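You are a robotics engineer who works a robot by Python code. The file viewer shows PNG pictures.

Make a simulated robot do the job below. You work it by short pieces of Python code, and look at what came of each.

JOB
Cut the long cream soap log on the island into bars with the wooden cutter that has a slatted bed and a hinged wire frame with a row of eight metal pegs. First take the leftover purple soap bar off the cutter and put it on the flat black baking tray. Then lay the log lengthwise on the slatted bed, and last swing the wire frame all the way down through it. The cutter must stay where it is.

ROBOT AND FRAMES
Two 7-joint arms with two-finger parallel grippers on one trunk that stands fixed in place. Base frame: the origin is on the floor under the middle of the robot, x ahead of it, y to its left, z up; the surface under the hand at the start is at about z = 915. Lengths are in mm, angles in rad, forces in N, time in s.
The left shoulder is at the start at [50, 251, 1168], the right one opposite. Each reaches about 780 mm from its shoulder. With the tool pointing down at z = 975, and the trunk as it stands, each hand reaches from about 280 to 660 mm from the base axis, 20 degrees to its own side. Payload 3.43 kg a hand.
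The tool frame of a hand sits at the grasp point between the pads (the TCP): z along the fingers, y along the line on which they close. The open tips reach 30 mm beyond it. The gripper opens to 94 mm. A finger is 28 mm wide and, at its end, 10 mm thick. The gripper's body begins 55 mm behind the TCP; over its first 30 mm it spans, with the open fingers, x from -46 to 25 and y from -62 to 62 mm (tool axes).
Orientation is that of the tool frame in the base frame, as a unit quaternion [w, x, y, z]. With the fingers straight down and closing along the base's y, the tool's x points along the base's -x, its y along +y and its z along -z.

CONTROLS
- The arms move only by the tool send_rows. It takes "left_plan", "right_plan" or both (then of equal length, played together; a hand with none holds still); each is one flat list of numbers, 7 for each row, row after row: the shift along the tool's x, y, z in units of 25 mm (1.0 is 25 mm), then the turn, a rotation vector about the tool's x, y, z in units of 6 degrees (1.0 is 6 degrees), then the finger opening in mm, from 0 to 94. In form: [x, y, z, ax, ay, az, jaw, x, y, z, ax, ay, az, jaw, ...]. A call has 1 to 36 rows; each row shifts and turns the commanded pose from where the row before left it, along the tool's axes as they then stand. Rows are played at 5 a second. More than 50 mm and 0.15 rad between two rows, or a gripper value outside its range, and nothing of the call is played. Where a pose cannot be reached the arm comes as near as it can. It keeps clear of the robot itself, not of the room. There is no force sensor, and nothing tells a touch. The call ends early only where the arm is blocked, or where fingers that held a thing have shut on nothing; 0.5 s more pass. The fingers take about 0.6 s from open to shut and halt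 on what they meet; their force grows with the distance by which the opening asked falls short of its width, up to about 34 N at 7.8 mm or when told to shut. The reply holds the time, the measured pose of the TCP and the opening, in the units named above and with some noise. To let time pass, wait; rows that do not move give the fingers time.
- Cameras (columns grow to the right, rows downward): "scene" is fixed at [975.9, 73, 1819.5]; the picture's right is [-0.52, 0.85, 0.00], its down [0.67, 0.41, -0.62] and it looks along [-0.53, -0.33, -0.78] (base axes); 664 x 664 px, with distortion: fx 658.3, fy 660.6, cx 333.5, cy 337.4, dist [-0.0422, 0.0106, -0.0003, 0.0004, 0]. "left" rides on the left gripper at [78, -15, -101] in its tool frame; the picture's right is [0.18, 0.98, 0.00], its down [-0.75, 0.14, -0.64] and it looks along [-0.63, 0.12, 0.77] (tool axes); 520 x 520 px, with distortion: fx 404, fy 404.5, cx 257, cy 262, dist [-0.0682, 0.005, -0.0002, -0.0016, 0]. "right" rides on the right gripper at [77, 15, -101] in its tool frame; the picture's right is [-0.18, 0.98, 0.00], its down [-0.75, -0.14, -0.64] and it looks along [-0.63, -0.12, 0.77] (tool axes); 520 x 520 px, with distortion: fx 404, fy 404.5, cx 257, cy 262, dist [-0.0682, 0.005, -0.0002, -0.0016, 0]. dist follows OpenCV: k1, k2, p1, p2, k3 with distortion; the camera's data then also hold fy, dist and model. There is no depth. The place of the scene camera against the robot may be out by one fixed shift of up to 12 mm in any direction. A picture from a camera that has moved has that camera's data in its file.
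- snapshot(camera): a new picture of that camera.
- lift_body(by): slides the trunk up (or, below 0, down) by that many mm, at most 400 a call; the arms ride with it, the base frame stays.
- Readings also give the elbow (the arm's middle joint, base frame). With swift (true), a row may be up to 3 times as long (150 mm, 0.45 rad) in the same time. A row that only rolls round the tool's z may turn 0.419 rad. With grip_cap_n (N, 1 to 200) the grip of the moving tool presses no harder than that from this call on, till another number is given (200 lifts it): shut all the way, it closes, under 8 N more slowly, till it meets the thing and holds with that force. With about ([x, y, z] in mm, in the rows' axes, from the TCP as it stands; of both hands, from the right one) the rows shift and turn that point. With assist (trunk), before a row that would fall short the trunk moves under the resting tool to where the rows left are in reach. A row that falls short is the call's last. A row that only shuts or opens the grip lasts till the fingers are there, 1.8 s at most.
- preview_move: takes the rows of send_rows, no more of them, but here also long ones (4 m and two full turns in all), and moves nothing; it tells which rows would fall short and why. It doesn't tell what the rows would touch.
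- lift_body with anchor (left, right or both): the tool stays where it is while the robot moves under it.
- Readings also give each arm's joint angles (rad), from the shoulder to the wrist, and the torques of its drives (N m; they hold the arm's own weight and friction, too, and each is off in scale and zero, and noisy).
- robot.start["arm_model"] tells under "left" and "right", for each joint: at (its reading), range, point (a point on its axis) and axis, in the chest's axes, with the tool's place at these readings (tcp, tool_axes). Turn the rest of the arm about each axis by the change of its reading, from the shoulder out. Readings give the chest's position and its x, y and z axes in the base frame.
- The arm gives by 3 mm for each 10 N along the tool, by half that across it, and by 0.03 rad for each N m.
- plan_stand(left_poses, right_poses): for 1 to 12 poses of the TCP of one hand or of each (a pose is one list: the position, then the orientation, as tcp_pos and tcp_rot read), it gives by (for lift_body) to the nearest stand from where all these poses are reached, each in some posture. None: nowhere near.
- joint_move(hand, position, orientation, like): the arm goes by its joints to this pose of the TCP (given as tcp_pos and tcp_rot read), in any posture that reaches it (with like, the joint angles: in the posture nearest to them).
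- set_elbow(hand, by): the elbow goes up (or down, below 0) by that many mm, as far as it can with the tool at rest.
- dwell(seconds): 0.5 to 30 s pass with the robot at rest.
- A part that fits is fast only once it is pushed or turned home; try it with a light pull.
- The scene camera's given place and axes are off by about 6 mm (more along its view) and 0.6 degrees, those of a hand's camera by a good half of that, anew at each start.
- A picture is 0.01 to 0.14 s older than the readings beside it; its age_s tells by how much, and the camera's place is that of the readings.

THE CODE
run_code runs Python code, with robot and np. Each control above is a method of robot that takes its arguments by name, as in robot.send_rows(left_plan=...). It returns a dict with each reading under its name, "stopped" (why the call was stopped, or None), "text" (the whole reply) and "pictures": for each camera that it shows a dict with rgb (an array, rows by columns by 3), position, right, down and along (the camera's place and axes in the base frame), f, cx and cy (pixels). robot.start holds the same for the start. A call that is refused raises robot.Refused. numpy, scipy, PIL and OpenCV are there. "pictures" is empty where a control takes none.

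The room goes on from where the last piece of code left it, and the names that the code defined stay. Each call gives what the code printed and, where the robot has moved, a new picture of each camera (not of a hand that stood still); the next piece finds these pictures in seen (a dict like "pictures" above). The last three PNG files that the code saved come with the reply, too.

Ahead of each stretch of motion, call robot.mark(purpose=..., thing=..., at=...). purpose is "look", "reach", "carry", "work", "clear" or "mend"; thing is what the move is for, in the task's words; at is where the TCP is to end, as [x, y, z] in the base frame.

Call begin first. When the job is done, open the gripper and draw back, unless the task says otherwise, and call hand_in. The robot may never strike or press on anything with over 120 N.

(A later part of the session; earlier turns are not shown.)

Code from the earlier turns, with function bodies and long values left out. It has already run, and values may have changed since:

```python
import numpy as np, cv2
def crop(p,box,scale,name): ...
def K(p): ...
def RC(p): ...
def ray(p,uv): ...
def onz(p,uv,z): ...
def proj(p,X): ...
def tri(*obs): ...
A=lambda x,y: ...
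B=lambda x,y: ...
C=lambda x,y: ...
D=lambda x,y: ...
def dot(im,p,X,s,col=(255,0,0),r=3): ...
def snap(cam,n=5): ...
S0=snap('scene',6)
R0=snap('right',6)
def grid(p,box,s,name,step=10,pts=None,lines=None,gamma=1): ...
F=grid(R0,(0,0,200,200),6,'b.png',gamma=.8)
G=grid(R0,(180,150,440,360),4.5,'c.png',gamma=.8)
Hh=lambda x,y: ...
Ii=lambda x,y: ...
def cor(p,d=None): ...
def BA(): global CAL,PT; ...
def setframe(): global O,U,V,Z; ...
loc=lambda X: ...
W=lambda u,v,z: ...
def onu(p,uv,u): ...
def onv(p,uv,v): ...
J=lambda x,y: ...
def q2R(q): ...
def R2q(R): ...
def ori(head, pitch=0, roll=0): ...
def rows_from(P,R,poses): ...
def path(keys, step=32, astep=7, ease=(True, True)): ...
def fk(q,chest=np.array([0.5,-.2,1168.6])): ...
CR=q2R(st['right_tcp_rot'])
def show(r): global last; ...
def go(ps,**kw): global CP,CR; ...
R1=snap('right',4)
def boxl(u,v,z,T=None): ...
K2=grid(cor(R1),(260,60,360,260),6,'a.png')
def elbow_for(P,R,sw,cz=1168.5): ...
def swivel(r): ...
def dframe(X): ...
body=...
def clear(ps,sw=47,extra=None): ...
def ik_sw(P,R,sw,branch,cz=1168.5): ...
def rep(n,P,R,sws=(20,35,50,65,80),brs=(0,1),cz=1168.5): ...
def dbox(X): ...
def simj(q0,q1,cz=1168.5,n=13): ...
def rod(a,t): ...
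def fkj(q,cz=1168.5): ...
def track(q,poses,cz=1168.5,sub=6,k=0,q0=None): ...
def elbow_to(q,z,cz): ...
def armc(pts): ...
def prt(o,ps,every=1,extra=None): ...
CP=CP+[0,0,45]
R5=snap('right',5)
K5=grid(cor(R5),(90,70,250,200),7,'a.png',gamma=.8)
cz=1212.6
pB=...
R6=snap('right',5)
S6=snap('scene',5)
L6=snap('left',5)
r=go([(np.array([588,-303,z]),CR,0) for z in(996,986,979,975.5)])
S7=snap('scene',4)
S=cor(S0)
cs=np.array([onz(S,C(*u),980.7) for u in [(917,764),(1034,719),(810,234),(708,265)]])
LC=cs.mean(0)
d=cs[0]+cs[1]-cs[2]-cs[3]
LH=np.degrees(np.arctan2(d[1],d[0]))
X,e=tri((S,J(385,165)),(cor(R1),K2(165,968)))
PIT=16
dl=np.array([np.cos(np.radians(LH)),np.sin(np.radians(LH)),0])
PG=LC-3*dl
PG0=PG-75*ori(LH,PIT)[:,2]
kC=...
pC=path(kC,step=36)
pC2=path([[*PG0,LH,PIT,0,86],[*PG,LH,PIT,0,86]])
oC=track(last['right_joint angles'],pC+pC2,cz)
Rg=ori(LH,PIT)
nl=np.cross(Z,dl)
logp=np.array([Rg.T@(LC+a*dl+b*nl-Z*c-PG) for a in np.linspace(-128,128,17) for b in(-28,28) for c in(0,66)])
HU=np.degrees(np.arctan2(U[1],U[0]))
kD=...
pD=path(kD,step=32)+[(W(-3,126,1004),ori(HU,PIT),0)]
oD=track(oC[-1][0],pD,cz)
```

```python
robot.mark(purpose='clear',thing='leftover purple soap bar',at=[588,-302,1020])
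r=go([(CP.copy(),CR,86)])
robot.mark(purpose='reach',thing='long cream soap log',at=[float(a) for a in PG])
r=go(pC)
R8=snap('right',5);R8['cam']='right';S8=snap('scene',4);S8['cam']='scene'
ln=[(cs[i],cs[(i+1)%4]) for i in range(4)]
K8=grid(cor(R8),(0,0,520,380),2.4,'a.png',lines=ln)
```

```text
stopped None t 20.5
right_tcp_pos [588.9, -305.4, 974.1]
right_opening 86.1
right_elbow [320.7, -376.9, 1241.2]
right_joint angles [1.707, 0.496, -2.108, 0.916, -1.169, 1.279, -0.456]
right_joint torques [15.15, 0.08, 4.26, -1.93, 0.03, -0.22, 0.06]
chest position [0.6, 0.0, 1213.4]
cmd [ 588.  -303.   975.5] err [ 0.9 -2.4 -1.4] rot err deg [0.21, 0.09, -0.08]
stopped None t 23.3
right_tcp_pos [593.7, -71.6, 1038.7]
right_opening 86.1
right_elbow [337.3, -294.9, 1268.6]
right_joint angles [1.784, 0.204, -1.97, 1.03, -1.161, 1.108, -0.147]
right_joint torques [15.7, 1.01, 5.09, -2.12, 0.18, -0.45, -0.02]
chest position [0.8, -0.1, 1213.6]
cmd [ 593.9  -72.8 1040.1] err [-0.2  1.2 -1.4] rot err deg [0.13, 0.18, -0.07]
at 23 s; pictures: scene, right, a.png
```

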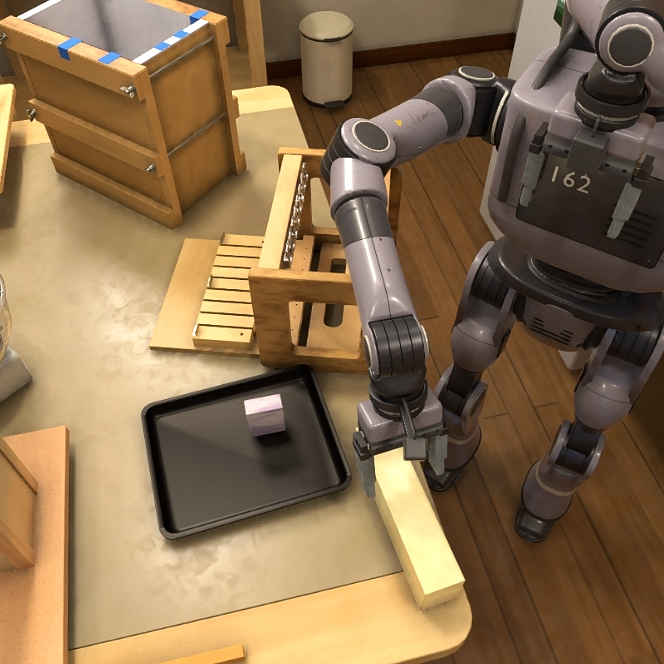

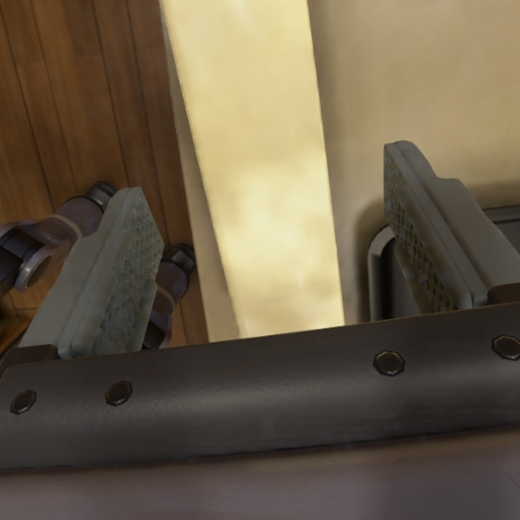

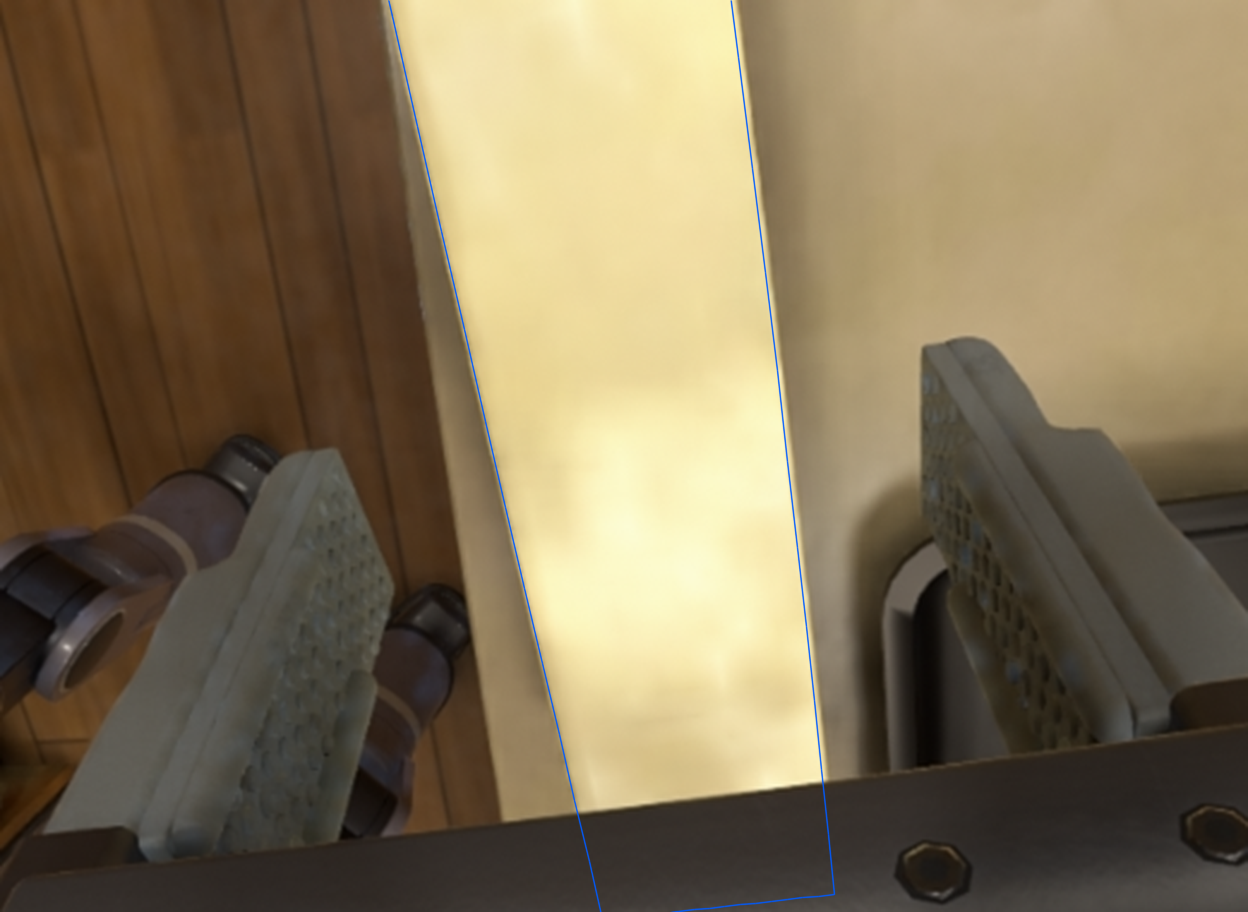

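```python
PG=LC-2.5*dl;PG[2]=966
robot.mark(purpose='reach',thing='long cream soap log',at=[float(a) for a in PG])
pC2=path([[*CP,LH,PIT,0,86],[*PG,LH,PIT,0,86]])
r=go(pC2+[(PG,ori(LH,PIT),0)],grip_cap_n=200)
GP=np.array(r['right_tcp_pos']);GR=q2R(r['right_tcp_rot'])
R9=snap('right',3);R9['cam']='right'
K8=grid(cor(R9),(0,0,520,380),2,'a.png',lines=ln)
```

```text
stopped None t 25.6
right_tcp_pos [606.5, -57.2, 963.6]
right_opening 59.5
right_elbow [346.8, -259.2, 1220.5]
right_joint angles [1.616, 0.098, -1.986, 0.85, -1.196, 1.025, -0.209]
right_joint torques [15.7, -0.01, 4.4, -2.07, 0.07, -0.41, 0.0]
chest position [0.8, -0.1, 1213.6]
cmd [607.3 -56.5 966. ] err [-0.8 -0.7 -2.4] rot err deg [0.23, 0.23, -0.05]
at 26 s; pictures: scene, right, a.png
```

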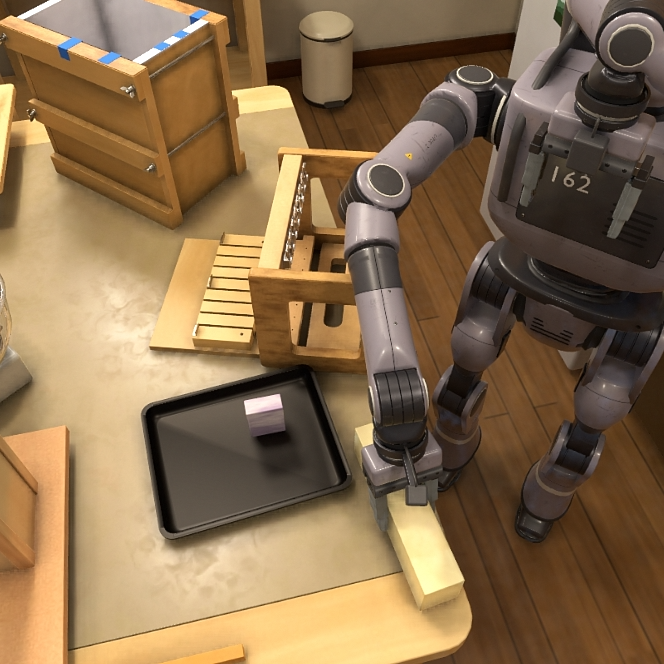

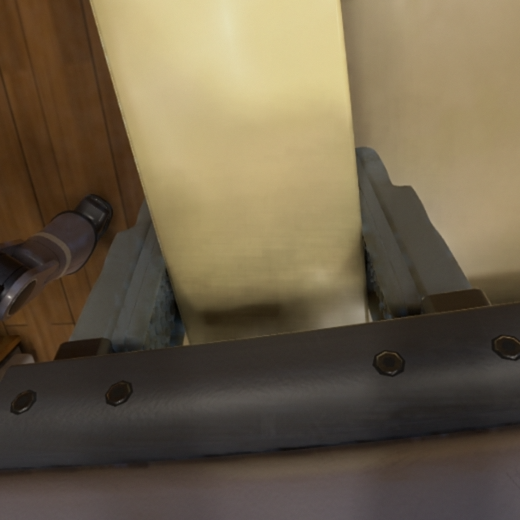

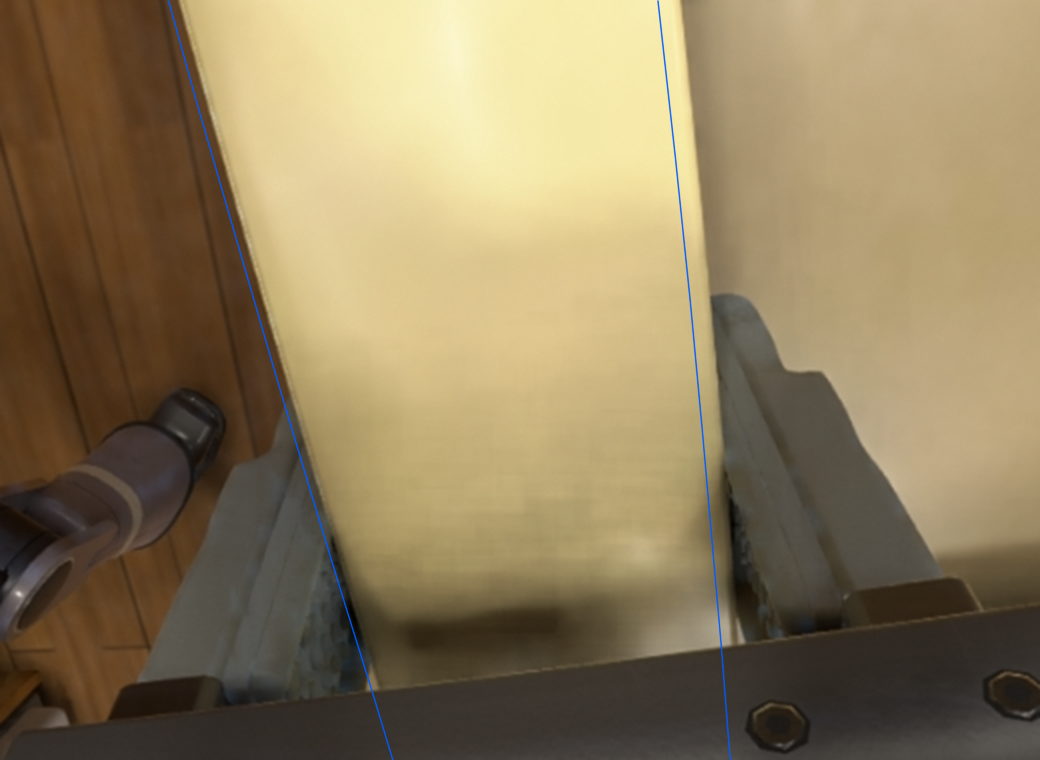

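```python
logp=np.array([GR.T@(LC+a*dl+b*nl-Z*c-GP) for a in np.linspace(-126,126,17) for b in(-29,29) for c in(0,66)])
lc=np.array([GR.T@(c-Z*h-GP) for h in(0,65.5) for c in cs])
def loglines(r):
    X=np.array(r['right_tcp_pos'])+lc@q2R(r['right_tcp_rot']).T
    return [(X[k+i],X[k+(i+1)%4]) for i in range(4) for k in(0,4)]+[(X[i],X[i+4]) for i in range(4)]
robot.mark(purpose='carry',thing='long cream soap log',at=[float(a) for a in W(-3.5,127,1000)])
r=go(path([[*PG,LH,PIT,0,0],[*(PG+[-1,-4,40]),LH,PIT,0,0],[606,-100,1060,LH,PIT,0,0]],step=28))
S9=snap('scene',4);S9['cam']='scene'
grid(cor(S9),(280,330,480,620),4,'a.png',lines=loglines(r))
```

```text
stopped None t 27.2
right_tcp_pos [605.2, -100.2, 1057.9]
right_opening 59.5
right_elbow [337.8, -305.2, 1276.1]
right_joint angles [1.806, 0.243, -1.962, 0.984, -1.126, 1.161, -0.23]
right_joint torques [20.02, 0.46, 7.52, -3.49, 0.23, -0.88, 0.0]
chest position [1.1, -1.8, 1212.4]
cmd [ 606. -100. 1060.] err [-0.8 -0.2 -2.1] rot err deg [0.17, 0.32, 0.06]
at 27 s; pictures: scene, right, a.png
```

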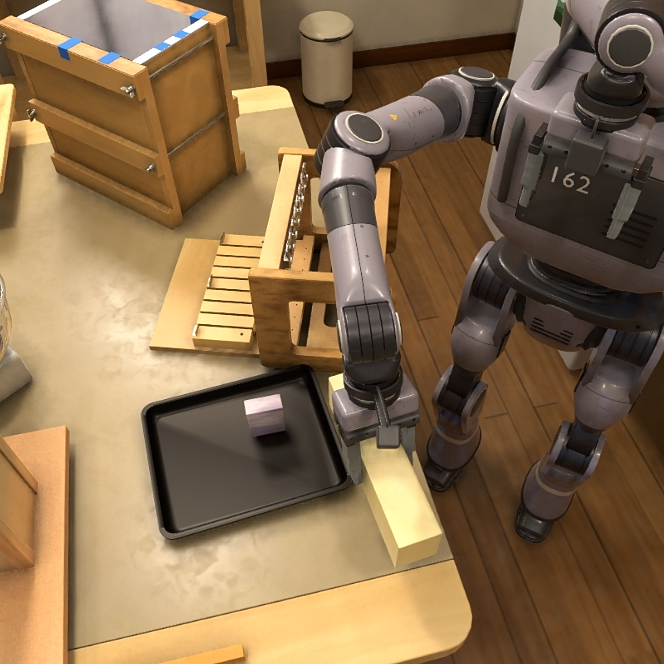

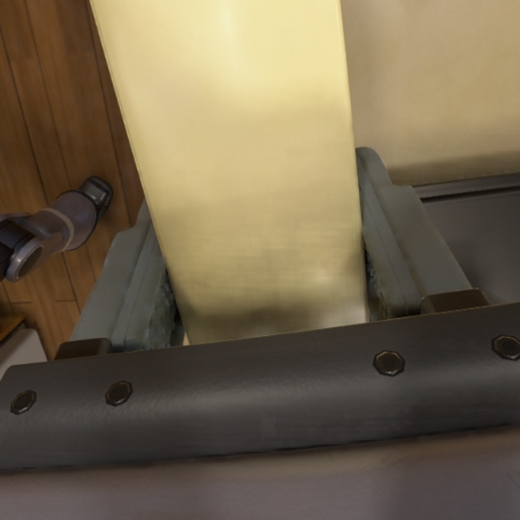

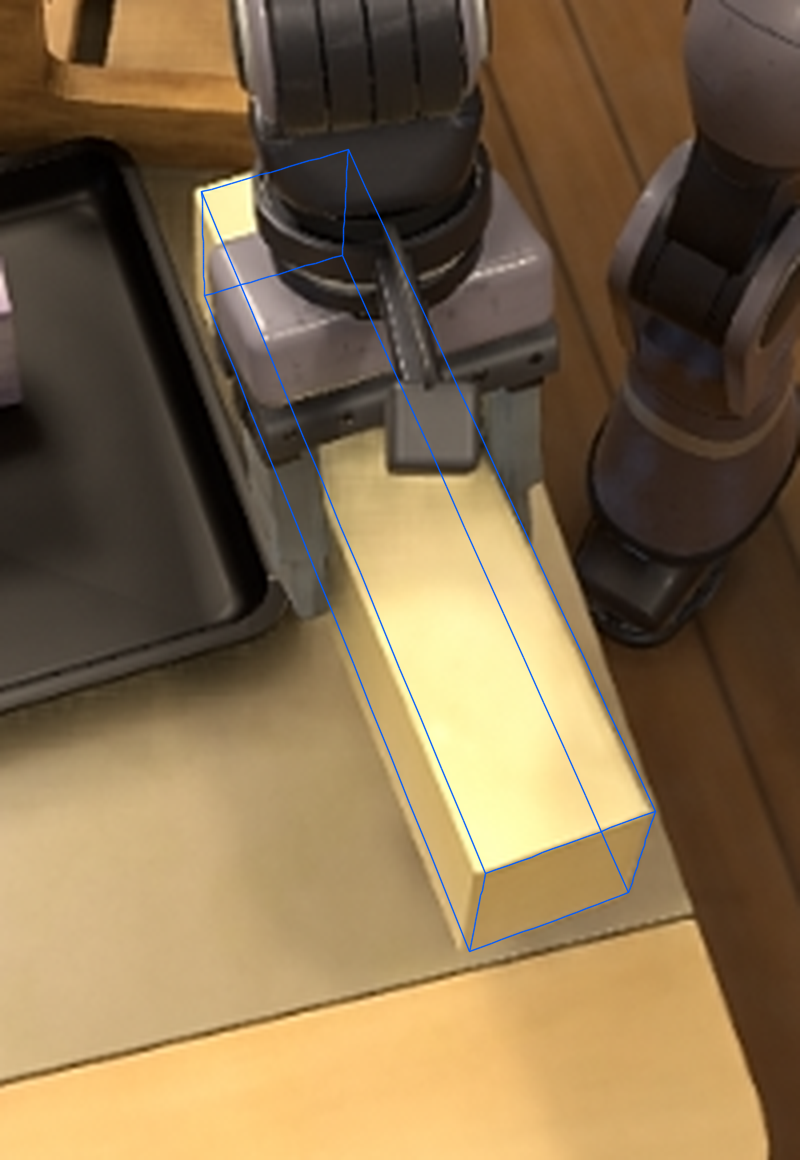

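```python
kD=[[*CP,LH,PIT,0,0],[609,-170,1078,53,PIT,0,0],[*W(305,-20,1082),58,PIT,0,0],[*W(282,54,1082),55,PIT,0,0],[*W(225,110,1078),42,PIT,0,0],[*W(130,135,1066),30,PIT,0,0],[*W(30,131,1048),HU,PIT,0,0],[*W(-3.5,127,1026),HU,PIT,0,0]]
pD=path(kD,step=32);oD=track(last['right_joint angles'],pD,cz);prt(oD,pD,2,logp)
pv=robot.preview_move(right_plan=rows_from(CP,CR,pD));print(pv['text'])
mc=min(dframe(P+R@b) for P,R,j in pD for b in np.r_[body,logp]);print(mc)
if pv['text']=='every row is in reach' and mc>20:
    r=go(pD)
    S10=snap('scene',5);S10['cam']='scene';R10=snap('right',4);R10['cam']='right'
    K9=grid(cor(S10),(140,150,310,370),5.5,'a.png',lines=loglines(r))
    K10=grid(cor(R10),(0,0,520,380),2.4,'b.png',lines=boxl((-128,127),(68,160),(951,951)))
```

```text
[ 606.8 -110.2 1063.6] [1.82, 0.26, -1.96, 0.99, -1.13, 1.17, -0.25] e 0 el [ 336. -311. 1277.] arm 104 hand 146 95
[ 609. -161. 1077.] [1.84, 0.38, -1.95, 1.02, -1.11, 1.21, -0.37] e 0 el [ 326. -343. 1281.] arm 102 hand 129 76
[ 606.1 -222.8 1081.4] [1.84, 0.51, -1.94, 1.03, -1.1, 1.26, -0.55] e 0 el [ 312. -379. 1278.] arm 99 hand 99 48
[ 609.5 -284.3 1082. ] [1.83, 0.59, -1.93, 0.95, -1.09, 1.31, -0.71] e 0 el [ 302. -401. 1272.] arm 96 hand 75 24
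[ 615.4 -345.5 1081.7] [1.81, 0.63, -1.93, 0.82, -1.08, 1.35, -0.8] e 0 el [ 296. -412. 1266.] arm 94 hand 56 46
[ 592.  -402.5 1078.2] [1.86, 0.8, -1.98, 0.96, -1.12, 1.3, -0.65] e 0 el [ 265. -451. 1268.] arm 93 hand 28 52
[ 549.8 -446.8 1071.6] [1.94, 1.0, -2.03, 1.17, -1.2, 1.26, -0.49] e 0 el [ 218. -492. 1267.] arm 96 hand 29 56
[ 497.8 -479.3 1063. ] [2.02, 1.21, -2.07, 1.39, -1.3, 1.26, -0.39] e 0 el [ 164. -524. 1256.] arm 100 hand 33 58
[ 441.6 -503.4 1052.8] [2.09, 1.43, -2.08, 1.58, -1.41, 1.31, -0.35] e 0 el [ 107. -544. 1233.] arm 99 hand 30 56
[ 400.3 -518.7 1031.8] [2.1, 1.59, -2.08, 1.68, -1.48, 1.33, -0.38] e 0 el [  65. -549. 1210.] arm 80 hand 25 52
[ 393.5 -520.9 1026. ] [2.1, 1.62, -2.09, 1.7, -1.49, 1.32, -0.38] e 0 el [  58. -549. 1206.] arm 76 hand 24 51
every row is in reach
23.999999999999957
stopped None t 32.2
right_tcp_pos [393.4, -520.5, 1024.7]
right_opening 59.5
right_elbow [58.5, -546.2, 1207.7]
right_joint angles [2.065, 1.618, -2.058, 1.703, -1.491, 1.319, -0.386]
right_joint torques [9.31, -6.44, 10.06, 0.19, 0.35, -0.79, 0.02]
chest position [0.9, -2.3, 1212.2]
cmd [ 393.5 -520.9 1026. ] err [-0.1  0.4 -1.3] rot err deg [-0.02, 0.05, 0.32]
at 32 s; pictures: scene, right, a.png, b.png
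```

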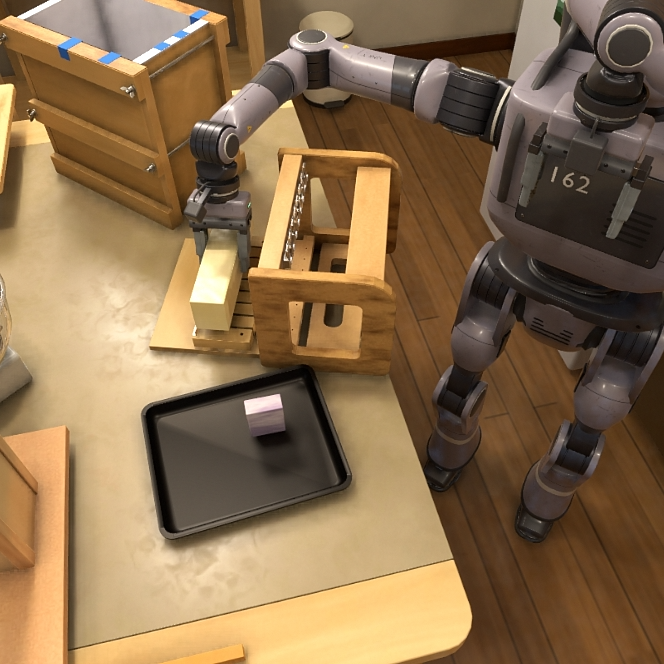

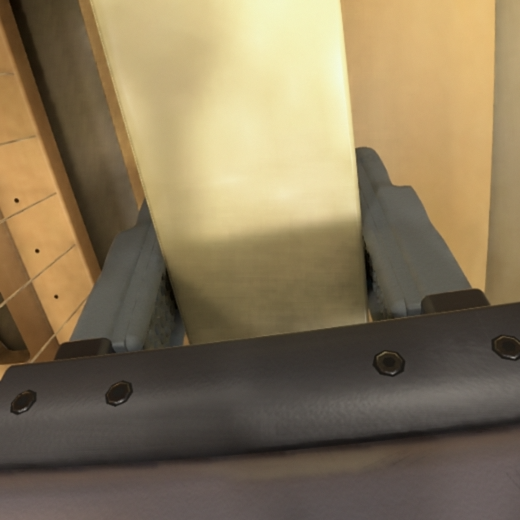

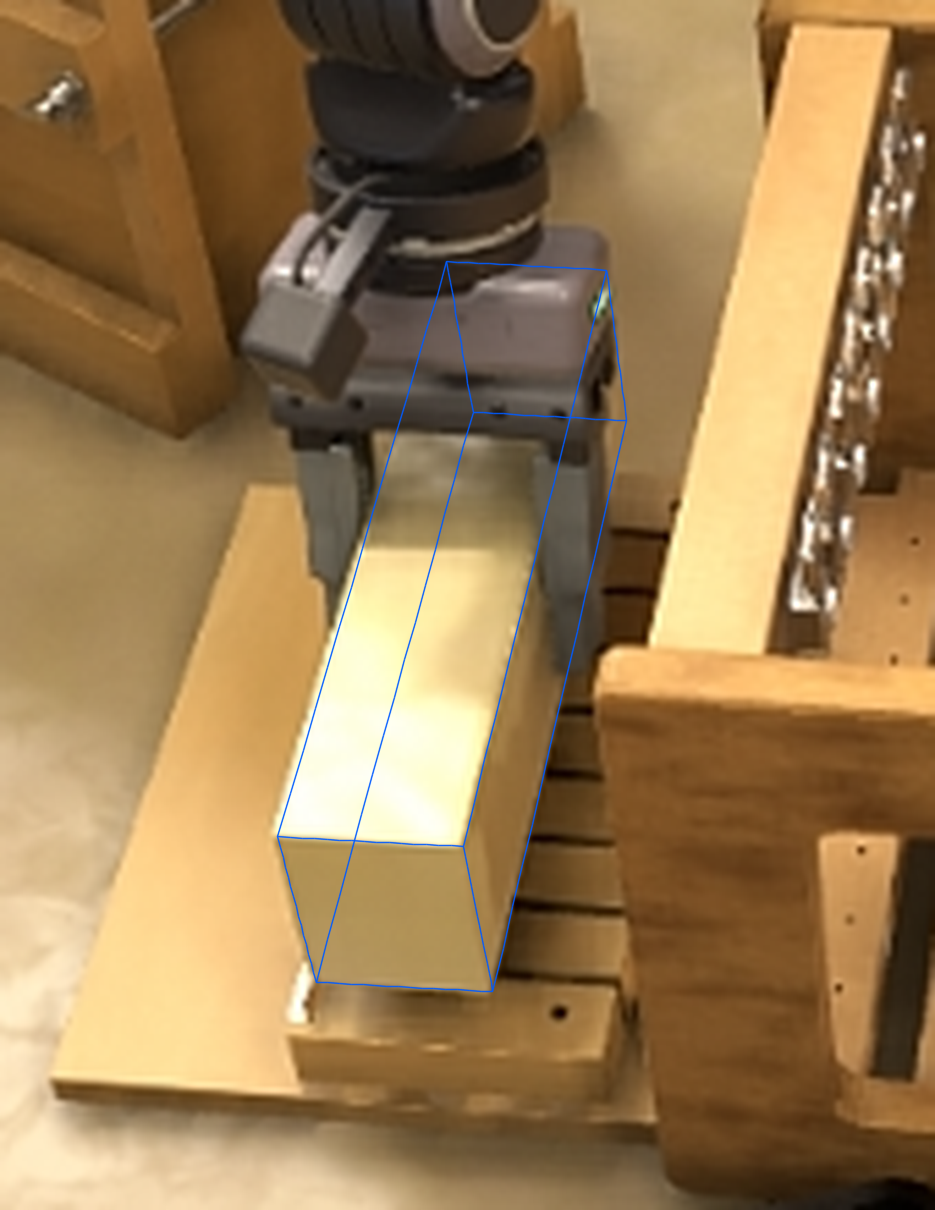

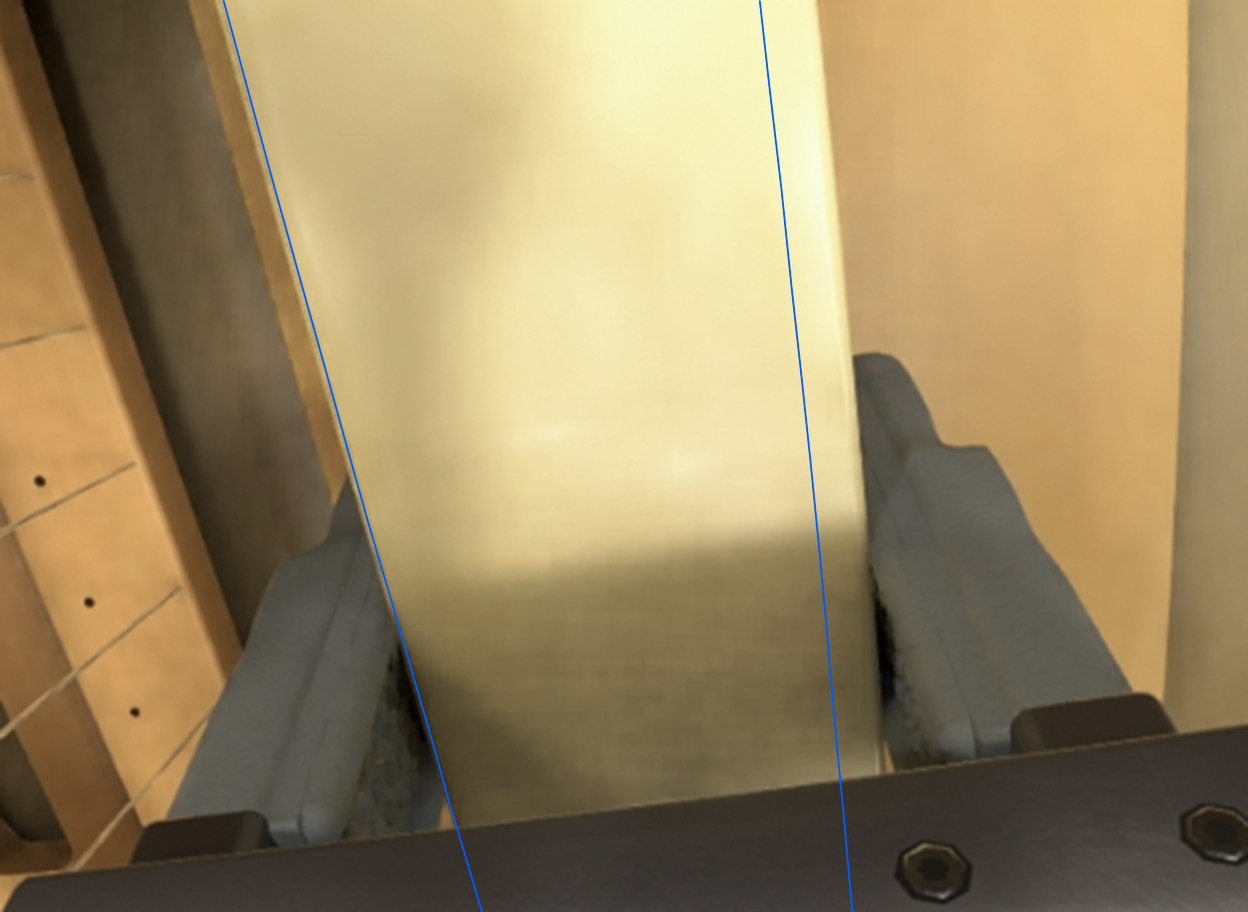

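```python
X=np.array(last['right_tcp_pos'])+lc@q2R(last['right_tcp_rot']).T;print(np.array([loc(x) for x in X]))
robot.mark(purpose='carry',thing='long cream soap log',at=[float(a) for a in W(-3.5,127,999)])
r=go([(W(-3.5,127,z),ori(HU,PIT),0) for z in(1018,1009,1002.5,999)]);print(armc(fkj(np.array(r['right_joint angles']),cz)[2]))
X=np.array(last['right_tcp_pos'])+lc@q2R(last['right_tcp_rot']).T;print(np.array([loc(x) for x in X]))
S11=snap('scene',5);S11['cam']='scene'
K9=grid(cor(S11),(160,230,280,370),8,'a.png')
```

```text
[[ 125.7  152.6 1041.7]
 [ 124.7   99.1 1041.5]
 [-124.8  100.9 1041.8]
 [-124.7  154.  1042.1]
 [ 125.6  153.   976.2]
 [ 124.6   99.5  976. ]
 [-124.9  101.3  976.3]
 [-124.8  154.4  976.6]]
stopped None t 33.4
right_tcp_pos [393.3, -521.3, 999.4]
right_opening 59.5
right_elbow [58.3, -547.7, 1207.6]
right_joint angles [2.011, 1.613, -2.091, 1.696, -1.494, 1.23, -0.396]
right_joint torques [7.76, -5.76, 8.85, -0.05, 0.46, -0.48, -0.06]
chest position [0.7, -2.1, 1212.3]
cmd [ 393.5 -520.9  999. ] err [-0.2 -0.4  0.4] rot err deg [0.01, -0.06, 0.31]
63
[[ 125.2  153.3 1016.7]
 [ 124.2   99.8 1016.4]
 [-125.3  101.6 1016.3]
 [-125.1  154.7 1016.6]
 [ 125.2  153.7  951.2]
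 [ 124.2  100.2  950.9]
 [-125.3  102.   950.8]
 [-125.1  155.1  951.1]]
at 33 s; pictures: scene, right, a.png
```

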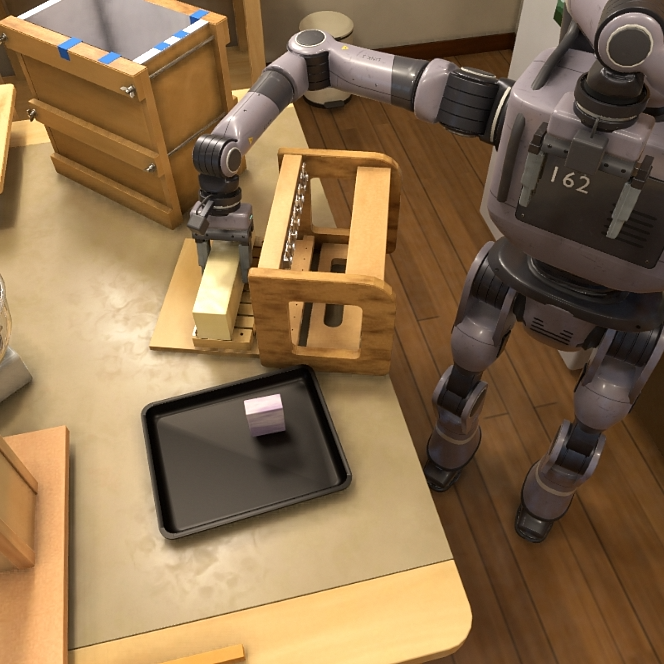

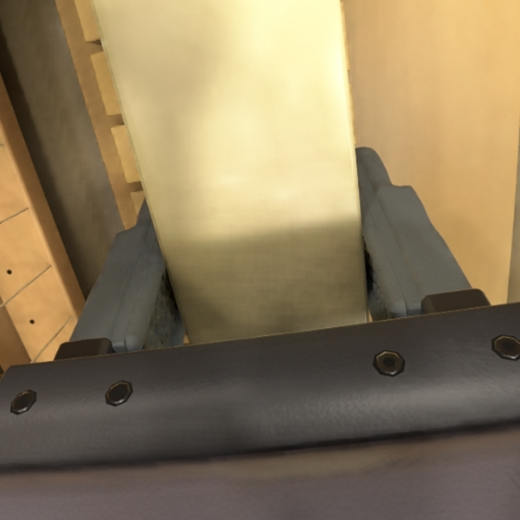

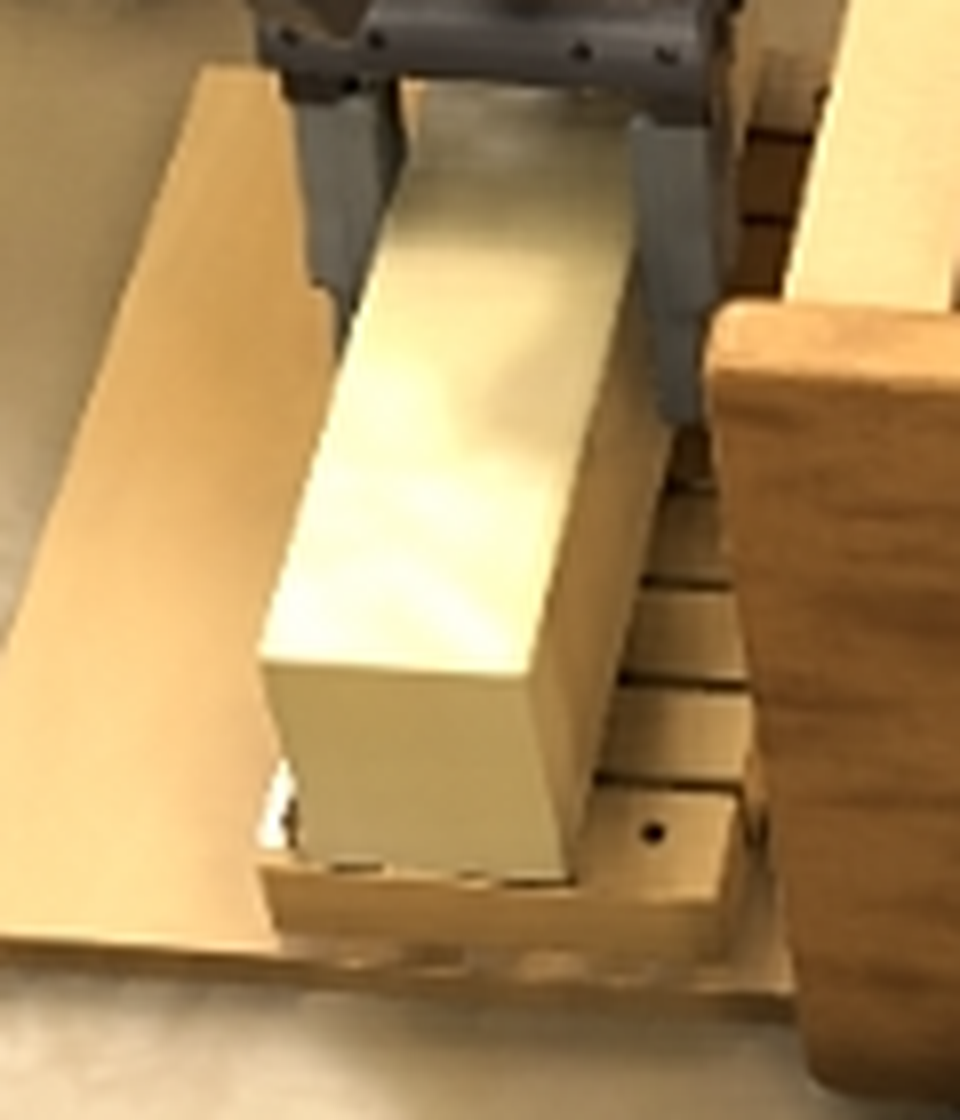

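```python
c=cor(R5)
print('check h8,h7',loc(onz(c,K5(150,600),954.5)),loc(onz(c,K5(169,853),954.5)),'bed c',loc(onz(c,K5(742,268),951)),'notch',loc(onz(c,K5(220,390),954.5)))
for u in(119,120.5,122): print(u,[loc(onu(c,K5(*p),u)) for p in [(445,415),(640,405),(543,384),(543,443)]])
print('outer top',loc(onu(c,K5(535,287),133)))
print('holebar front',loc(onu(c,K5(345,376),120)),loc(onu(c,K5(388,408),120)))
c=cor(R0);print('far block',[loc(onz(c,F(*p),925)) for p in [(580,465),(652,388)]])
print('handle R0',loc(onu(c,G(805,575),133.7)),loc(onu(c,G(1020,465),133.7)))
print('handle S',loc(onu(S,A(910,147),-133.7)),loc(onu(S,A(1043,153),-133.7)),loc(onz(S,A(862,573),1117)),loc(onz(S,A(1018,598),1117)))
print('handle R0 edges',[loc(onz(c,B(*p),1117)) for p in [(320,30),(700,505),(575,0),(860,440)]])
sl=boxl((-133.7,133.7),(-147,-91),(1099,1117))
Ka=grid(S,(330,140,420,300),7,'a.png',gamma=.7)
Kb=grid(cor(R5),(0,0,260,380),3,'b.png',gamma=.8)
Kc=grid(cor(R0),(0,0,520,380),2.4,'c.png',lines=sl)
```

```text
check h8,h7 [ 99.4   0.9 954.5] [ 71.4   1.  954.5] bed c [128.6  69.4 951. ] notch [121.4  10.8 954.5]
119 [array([119. ,  32.6, 944.2]), array([119. ,  53.7, 939.4]), array([119. ,  46.1, 950.2]), array([119. ,  39.3, 930.5])]
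120.5 [array([120.5,  31. , 939.9]), array([120.5,  52.5, 935. ]), array([120.5,  44.7, 945.9]), array([120.5,  37.8, 925.9])]
122 [array([122. ,  29.5, 935.5]), array([122. ,  51.2, 930.6]), array([122. ,  43.3, 941.6]), array([122. ,  36.3, 921.4])]
outer top [133.   43.3 941.8]
holebar front [120.   26.5 957.7] [120.   26.6 946. ]
far block [array([-121.8,   50.2,  925. ]), array([-122.5,   29.5,  925. ])]
handle R0 [ 133.7  -91.4 1117.9] [ 133.7 -137.7 1117.5]
handle S [-133.7  -90.  1116.8] [-133.7 -146.3 1117.2] [ 116.2  -89.8 1117. ] [ 123.9 -146.9 1117. ]
handle R0 edges [array([-124.8,  -90. , 1117. ]), array([  67.4,  -89.3, 1117. ]), array([ -89.5, -148. , 1117. ]), array([  77.2, -149.3, 1117. ])]
at 33 s; pictures: a.png, b.png, c.png
```

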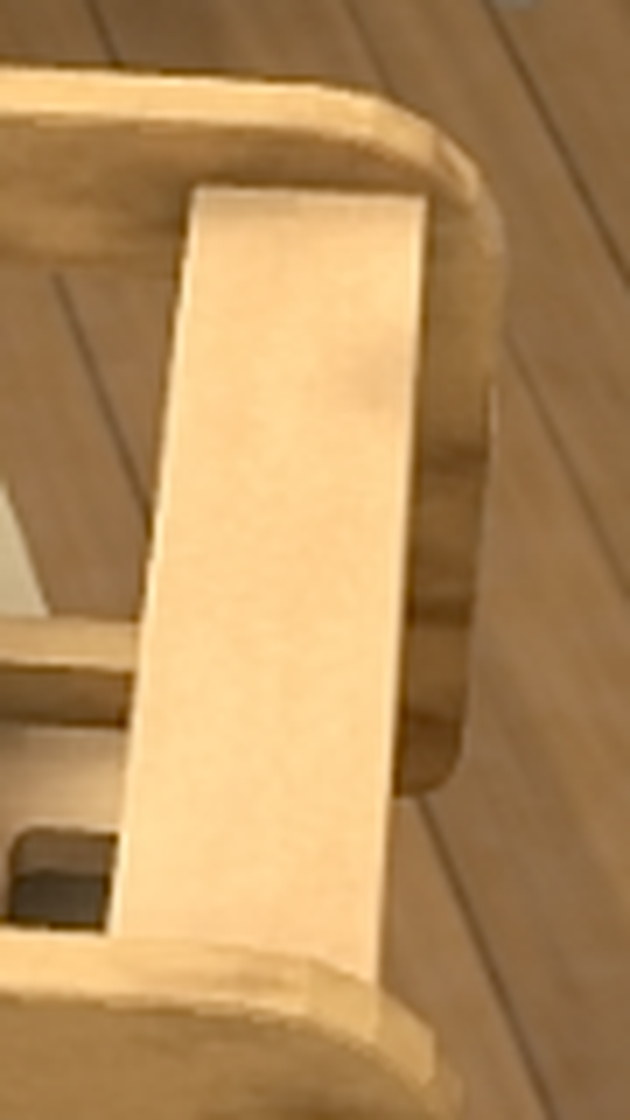

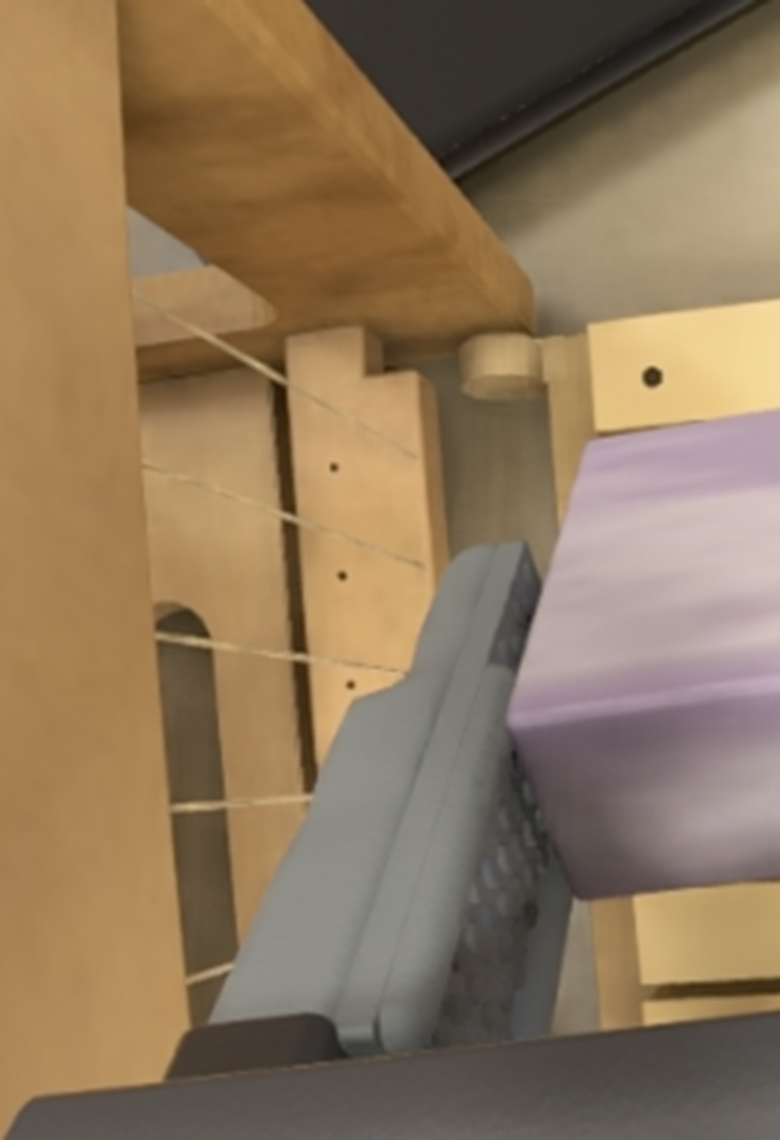

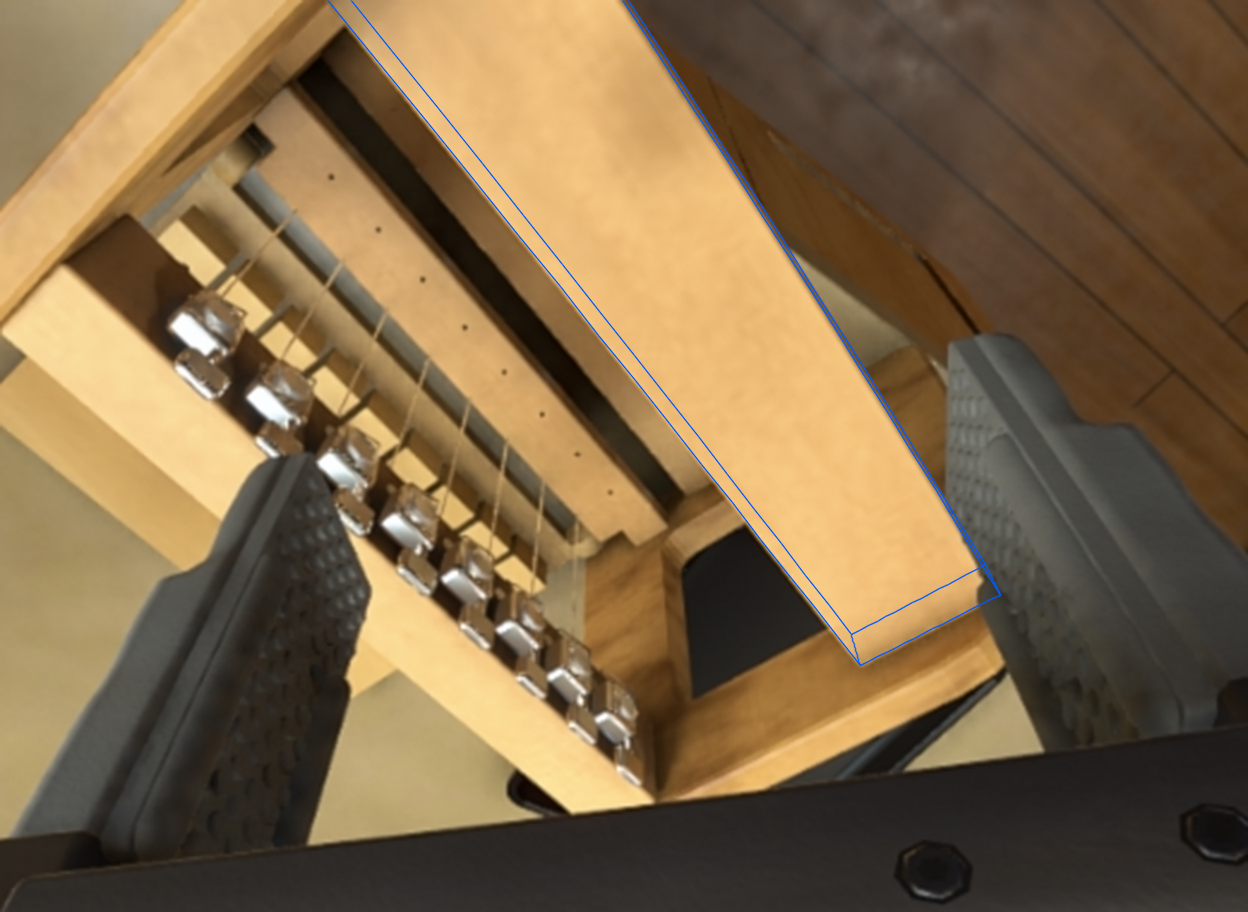

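```python
HV,HZ,TH=38.5,930.5,16.
def rotf(v,z,phi):
    a=np.radians(phi);dv,dz=v-HV,z-HZ;return HV+dv*np.cos(a)+dz*np.sin(a),HZ-dv*np.sin(a)+dz*np.cos(a)
UG=0.
def swing(phi,margin=None,pit=None):
    v,z=rotf(-147.5,1117-TH,phi);a=np.radians(phi)
    m=np.interp(phi,[0,40,90],[10,8,6]) if margin is None else margin
    op=57.5*abs(np.cos(a))+TH*np.sin(a)+m
    dz=np.interp(phi,[0,40,90],[8,8,-22])
    return W(UG,v+op/2,z+dz),ori(HU,0),op
P0s=swing(0)[0];print(loc(P0s))
kE=[[*W(-3.5,127,1001),HU,PIT,0,82],[*W(-3.5,127,1080),HU,13,0,82],[*W(-2,118,1150),HU,9,0,82],[*W(0,70,1192),HU,5,0,82],[*W(0,-50,1196),HU,1,0,82],[*W(0,-108,1175),HU,0,0,82],[*W(0,-118.7,1152),HU,0,0,82]]
pE=path(kE,step=36);pE2=path([kE[-1],[*W(0,-118.7,1109),HU,0,0,82]])
pS=[swing(f) for f in np.arange(3,91,3)]
oE=track(last['right_joint angles'],pE+pE2+pS,cz);prt(oE[:len(pE+pE2)],pE+pE2,1);prt(oE[len(pE+pE2):],pS,3)
print(robot.preview_move(right_plan=rows_from(CP,CR,pE+pE2[-1:]+pS[2::3]))['text'])
```

```text
[  -0.  -113.7 1109. ]
[ 393.5 -520.9 1013.5] [2.03, 1.61, -2.07, 1.7, -1.49, 1.28, -0.39] e 0 el [  59. -549. 1206.] arm 70 hand 24 
[ 393.5 -520.9 1038.4] [2.07, 1.6, -2.02, 1.69, -1.49, 1.38, -0.37] e 0 el [  62. -549. 1209.] arm 84 hand 24 
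[ 393.5 -520.9 1073.9] [2.12, 1.58, -1.97, 1.67, -1.48, 1.51, -0.35] e 0 el [  69. -549. 1215.] arm 104 hand 24 
[ 393.  -519.3 1109.4] [2.17, 1.53, -1.92, 1.64, -1.46, 1.63, -0.33] e 0 el [  80. -548. 1224.] arm 107 hand 30 
[ 391.3 -513.6 1144.5] [2.22, 1.48, -1.88, 1.61, -1.44, 1.75, -0.3] e 0 el [  92. -546. 1236.] arm 107 hand 27 
[ 384.4 -496.9 1174.5] [2.26, 1.43, -1.85, 1.63, -1.42, 1.85, -0.24] e 0 el [ 101. -543. 1248.] arm 108 hand 11 
[ 371.8 -469.2 1191.9] [2.3, 1.4, -1.82, 1.7, -1.37, 1.92, -0.13] e 0 el [ 105. -541. 1255.] arm 108 hand 23 
[ 356.5 -437.2 1194.1] [2.31, 1.4, -1.81, 1.82, -1.32, 1.95, 0.01] e 0 el [ 106. -541. 1257.] arm 109 hand 25 
[ 340.6 -405.4 1195.4] [2.33, 1.38, -1.8, 1.93, -1.25, 1.96, 0.14] e 0 el [ 109. -540. 1261.] arm 109 hand 27 
[ 324.6 -373.6 1195.9] [2.34, 1.35, -1.79, 2.03, -1.18, 1.95, 0.27] e 0 el [ 113. -538. 1267.] arm 110 hand 28 
[ 309.  -342.  1193.1] [2.35, 1.32, -1.78, 2.12, -1.11, 1.91, 0.4] e 0 el [ 120. -534. 1275.] arm 110 hand 25 
[ 294.6 -312.9 1178.9] [2.34, 1.29, -1.79, 2.22, -1.08, 1.85, 0.52] e 0 el [ 128. -531. 1281.] arm 110 hand 11 
[ 289.2 -301.9 1162.1] [2.31, 1.28, -1.8, 2.28, -1.1, 1.8, 0.57] e 0 el [ 130. -531. 1279.] arm 110 hand 0 
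[ 287.8 -299.1 1152. ] [2.29, 1.29, -1.82, 2.31, -1.12, 1.77, 0.58] e 0 el [ 130. -532. 1276.] arm 109 hand 0 
[ 287.8 -299.1 1144.3] [2.28, 1.3, -1.83, 2.32, -1.14, 1.75, 0.58] e 0 el [ 129. -533. 1273.] arm 109 hand 0 
[ 287.8 -299.1 1128.8] [2.25, 1.31, -1.85, 2.34, -1.18, 1.72, 0.58] e 0 el [ 128. -534. 1268.] arm 108 hand 0 
[ 287.8 -299.1 1115.6] [2.22, 1.32, -1.87, 2.36, -1.22, 1.69, 0.58] e 0 el [ 127. -535. 1264.] arm 107 hand 0 
[ 287.8 -299.1 1109. ] [2.21, 1.33, -1.88, 2.37, -1.25, 1.68, 0.58] e 0 el [ 126. -536. 1262.] arm 106 hand 0 
[ 294.2 -312.  1118.5] [2.23, 1.35, -1.87, 2.33, -1.24, 1.72, 0.52] e 0 el [ 121. -537. 1259.] arm 107 hand 0 
[ 307.8 -339.6 1143.9] [2.27, 1.37, -1.85, 2.21, -1.22, 1.81, 0.41] e 0 el [ 114. -539. 1258.] arm 108 hand 0 
[ 322.7 -369.8 1164.3] [2.29, 1.38, -1.83, 2.09, -1.23, 1.89, 0.29] e 0 el [ 110. -540. 1258.] arm 108 hand 0 
[ 338.5 -401.8 1179.2] [2.3, 1.38, -1.83, 1.95, -1.26, 1.94, 0.16] e 0 el [ 110. -540. 1259.] arm 108 hand 11 
[ 354.8 -434.8 1188.1] [2.3, 1.37, -1.83, 1.82, -1.31, 1.97, 0.02] e 0 el [ 112. -539. 1261.] arm 108 hand 20 
[ 371.3 -468.1 1186. ] [2.28, 1.36, -1.85, 1.68, -1.37, 1.97, -0.12] e 0 el [ 116. -538. 1261.] arm 108 hand 18 
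[ 387.4 -500.7 1177.2] [2.25, 1.34, -1.87, 1.55, -1.43, 1.94, -0.25] e 0 el [ 121. -537. 1262.] arm 107 hand 17 
[ 402.9 -532.  1162.2] [2.21, 1.32, -1.9, 1.41, -1.47, 1.88, -0.38] e 0 el [ 129. -535. 1262.] arm 106 hand 49 
[ 417.2 -561.1 1141.3] [2.15, 1.29, -1.93, 1.27, -1.48, 1.81, -0.49] e 0 el [ 139. -532. 1262.] arm 105 hand 82 
[ 430.2 -587.2 1114.9] [2.07, 1.25, -1.95, 1.14, -1.47, 1.72, -0.6] e 0 el [ 151. -528. 1259.] arm 102 hand 105 
[ 437.8 -602.7 1094.5] [2.01, 1.22, -1.97, 1.04, -1.46, 1.66, -0.66] e 0 el [ 161. -525. 1256.] arm 100 hand 118 
every row is in reach
at 33 s; pictures: scene
```

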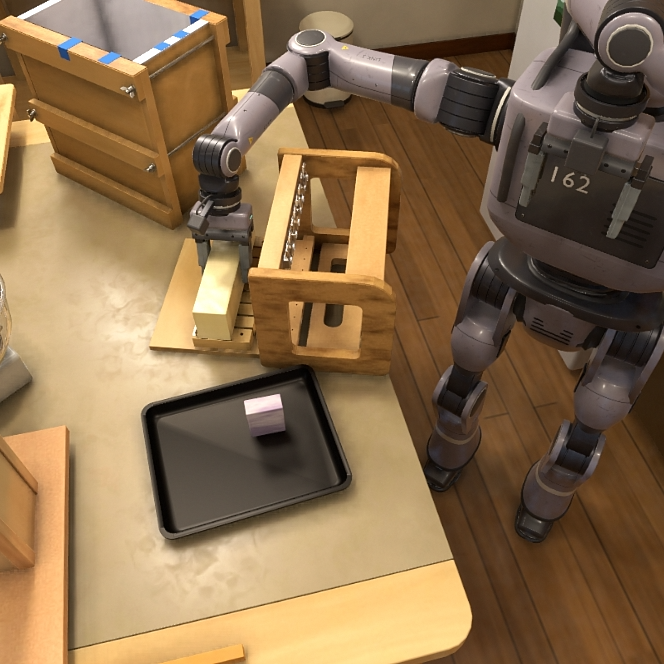

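```python
UG=10.;SP=7.
def swing(phi,margin=None,dz=None):
    v,z=rotf(-147.5,1117-TH,phi);a=np.radians(phi)
    m=np.interp(phi,[0,40,90],[10,8,6]) if margin is None else margin
    op=57.5*abs(np.cos(a))+TH*np.sin(a)+m
    dz=np.interp(phi,[0,40,90],[8,8,-22]) if dz is None else dz
    return W(UG,v+op/2,z+dz),ori(HU,SP),op
kE=[[*W(-3.5,127,1001),HU,PIT,0,82],[*W(-3.5,127,1080),HU,15,0,82],[*W(-2,122,1155),HU,13,0,82],[*W(2,75,1194),HU,11,0,82],[*W(7,-50,1196),HU,8,0,82],[*W(UG,-108,1180),HU,SP,0,82],[*W(UG,-118.7,1160),HU,SP,0,82]]
pE=path(kE,step=36);pS=[swing(f) for f in np.arange(0,91,3)]
oE=track(last['right_joint angles'],pE+pS,cz);Q=np.array([o[0] for o in oE]);print(Q.max(0).round(2).tolist(),[round(min(dframe(P+R@b) for b in body)) for P,R,j in pE])
pv=robot.preview_move(right_plan=rows_from(CP,CR,pE+pS[::3]))['text'];print(pv)
if pv=='every row is in reach':
    robot.mark(purpose='clear',thing='long cream soap log',at=[float(a) for a in W(-3.5,127,1080)])
    r=go([(CP.copy(),CR,82)])
    robot.mark(purpose='reach',thing='hinged wire frame',at=[float(a) for a in W(UG,-118.7,1109)])
    r=go(pE)
    S12=snap('scene',5);S12['cam']='scene';R12=snap('right',4);R12['cam']='right'
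    K9=grid(cor(S12),(140,130,410,380),4,'a.png')
    K10=grid(cor(R12),(0,0,520,380),2.4,'b.png',lines=boxl((-133.7,133.7),(-147.5,-90),(1117,1117)))
```

```text
[2.35, 1.62, -1.76, 2.4, -1.13, 1.88, 0.57] [24, 24, 24, 30, 31, 17, 24, 25, 26, 26, 25, 15, 0, 0]
every row is in reach
stopped None t 35.0
right_tcp_pos [392.6, -521.5, 998.3]
right_opening 82.6
right_elbow [58.3, -547.7, 1207.6]
right_joint angles [2.005, 1.613, -2.093, 1.695, -1.492, 1.225, -0.4]
right_joint torques [5.16, -5.17, 6.52, -0.31, 0.26, -0.44, 0.01]
chest position [0.5, -0.6, 1213.5]
cmd [ 393.5 -520.9  999. ] err [-0.9 -0.6 -0.7] rot err deg [0.04, -0.18, 0.33]
stopped None t 38.3
right_tcp_pos [296.7, -294.8, 1159.9]
right_opening 82.6
right_elbow [117.1, -536.1, 1273.9]
right_joint angles [2.353, 1.328, -1.833, 2.328, -1.157, 1.7, 0.564]
right_joint torques [5.12, -4.36, 4.56, -2.78, 0.05, -0.22, -0.05]
chest position [0.5, -0.7, 1213.6]
cmd [ 296.7 -294.7 1160. ] err [-0.  -0.1 -0.1] rot err deg [0.03, -0.06, -0.12]
at 38 s; pictures: scene, right, a.png, b.png
```

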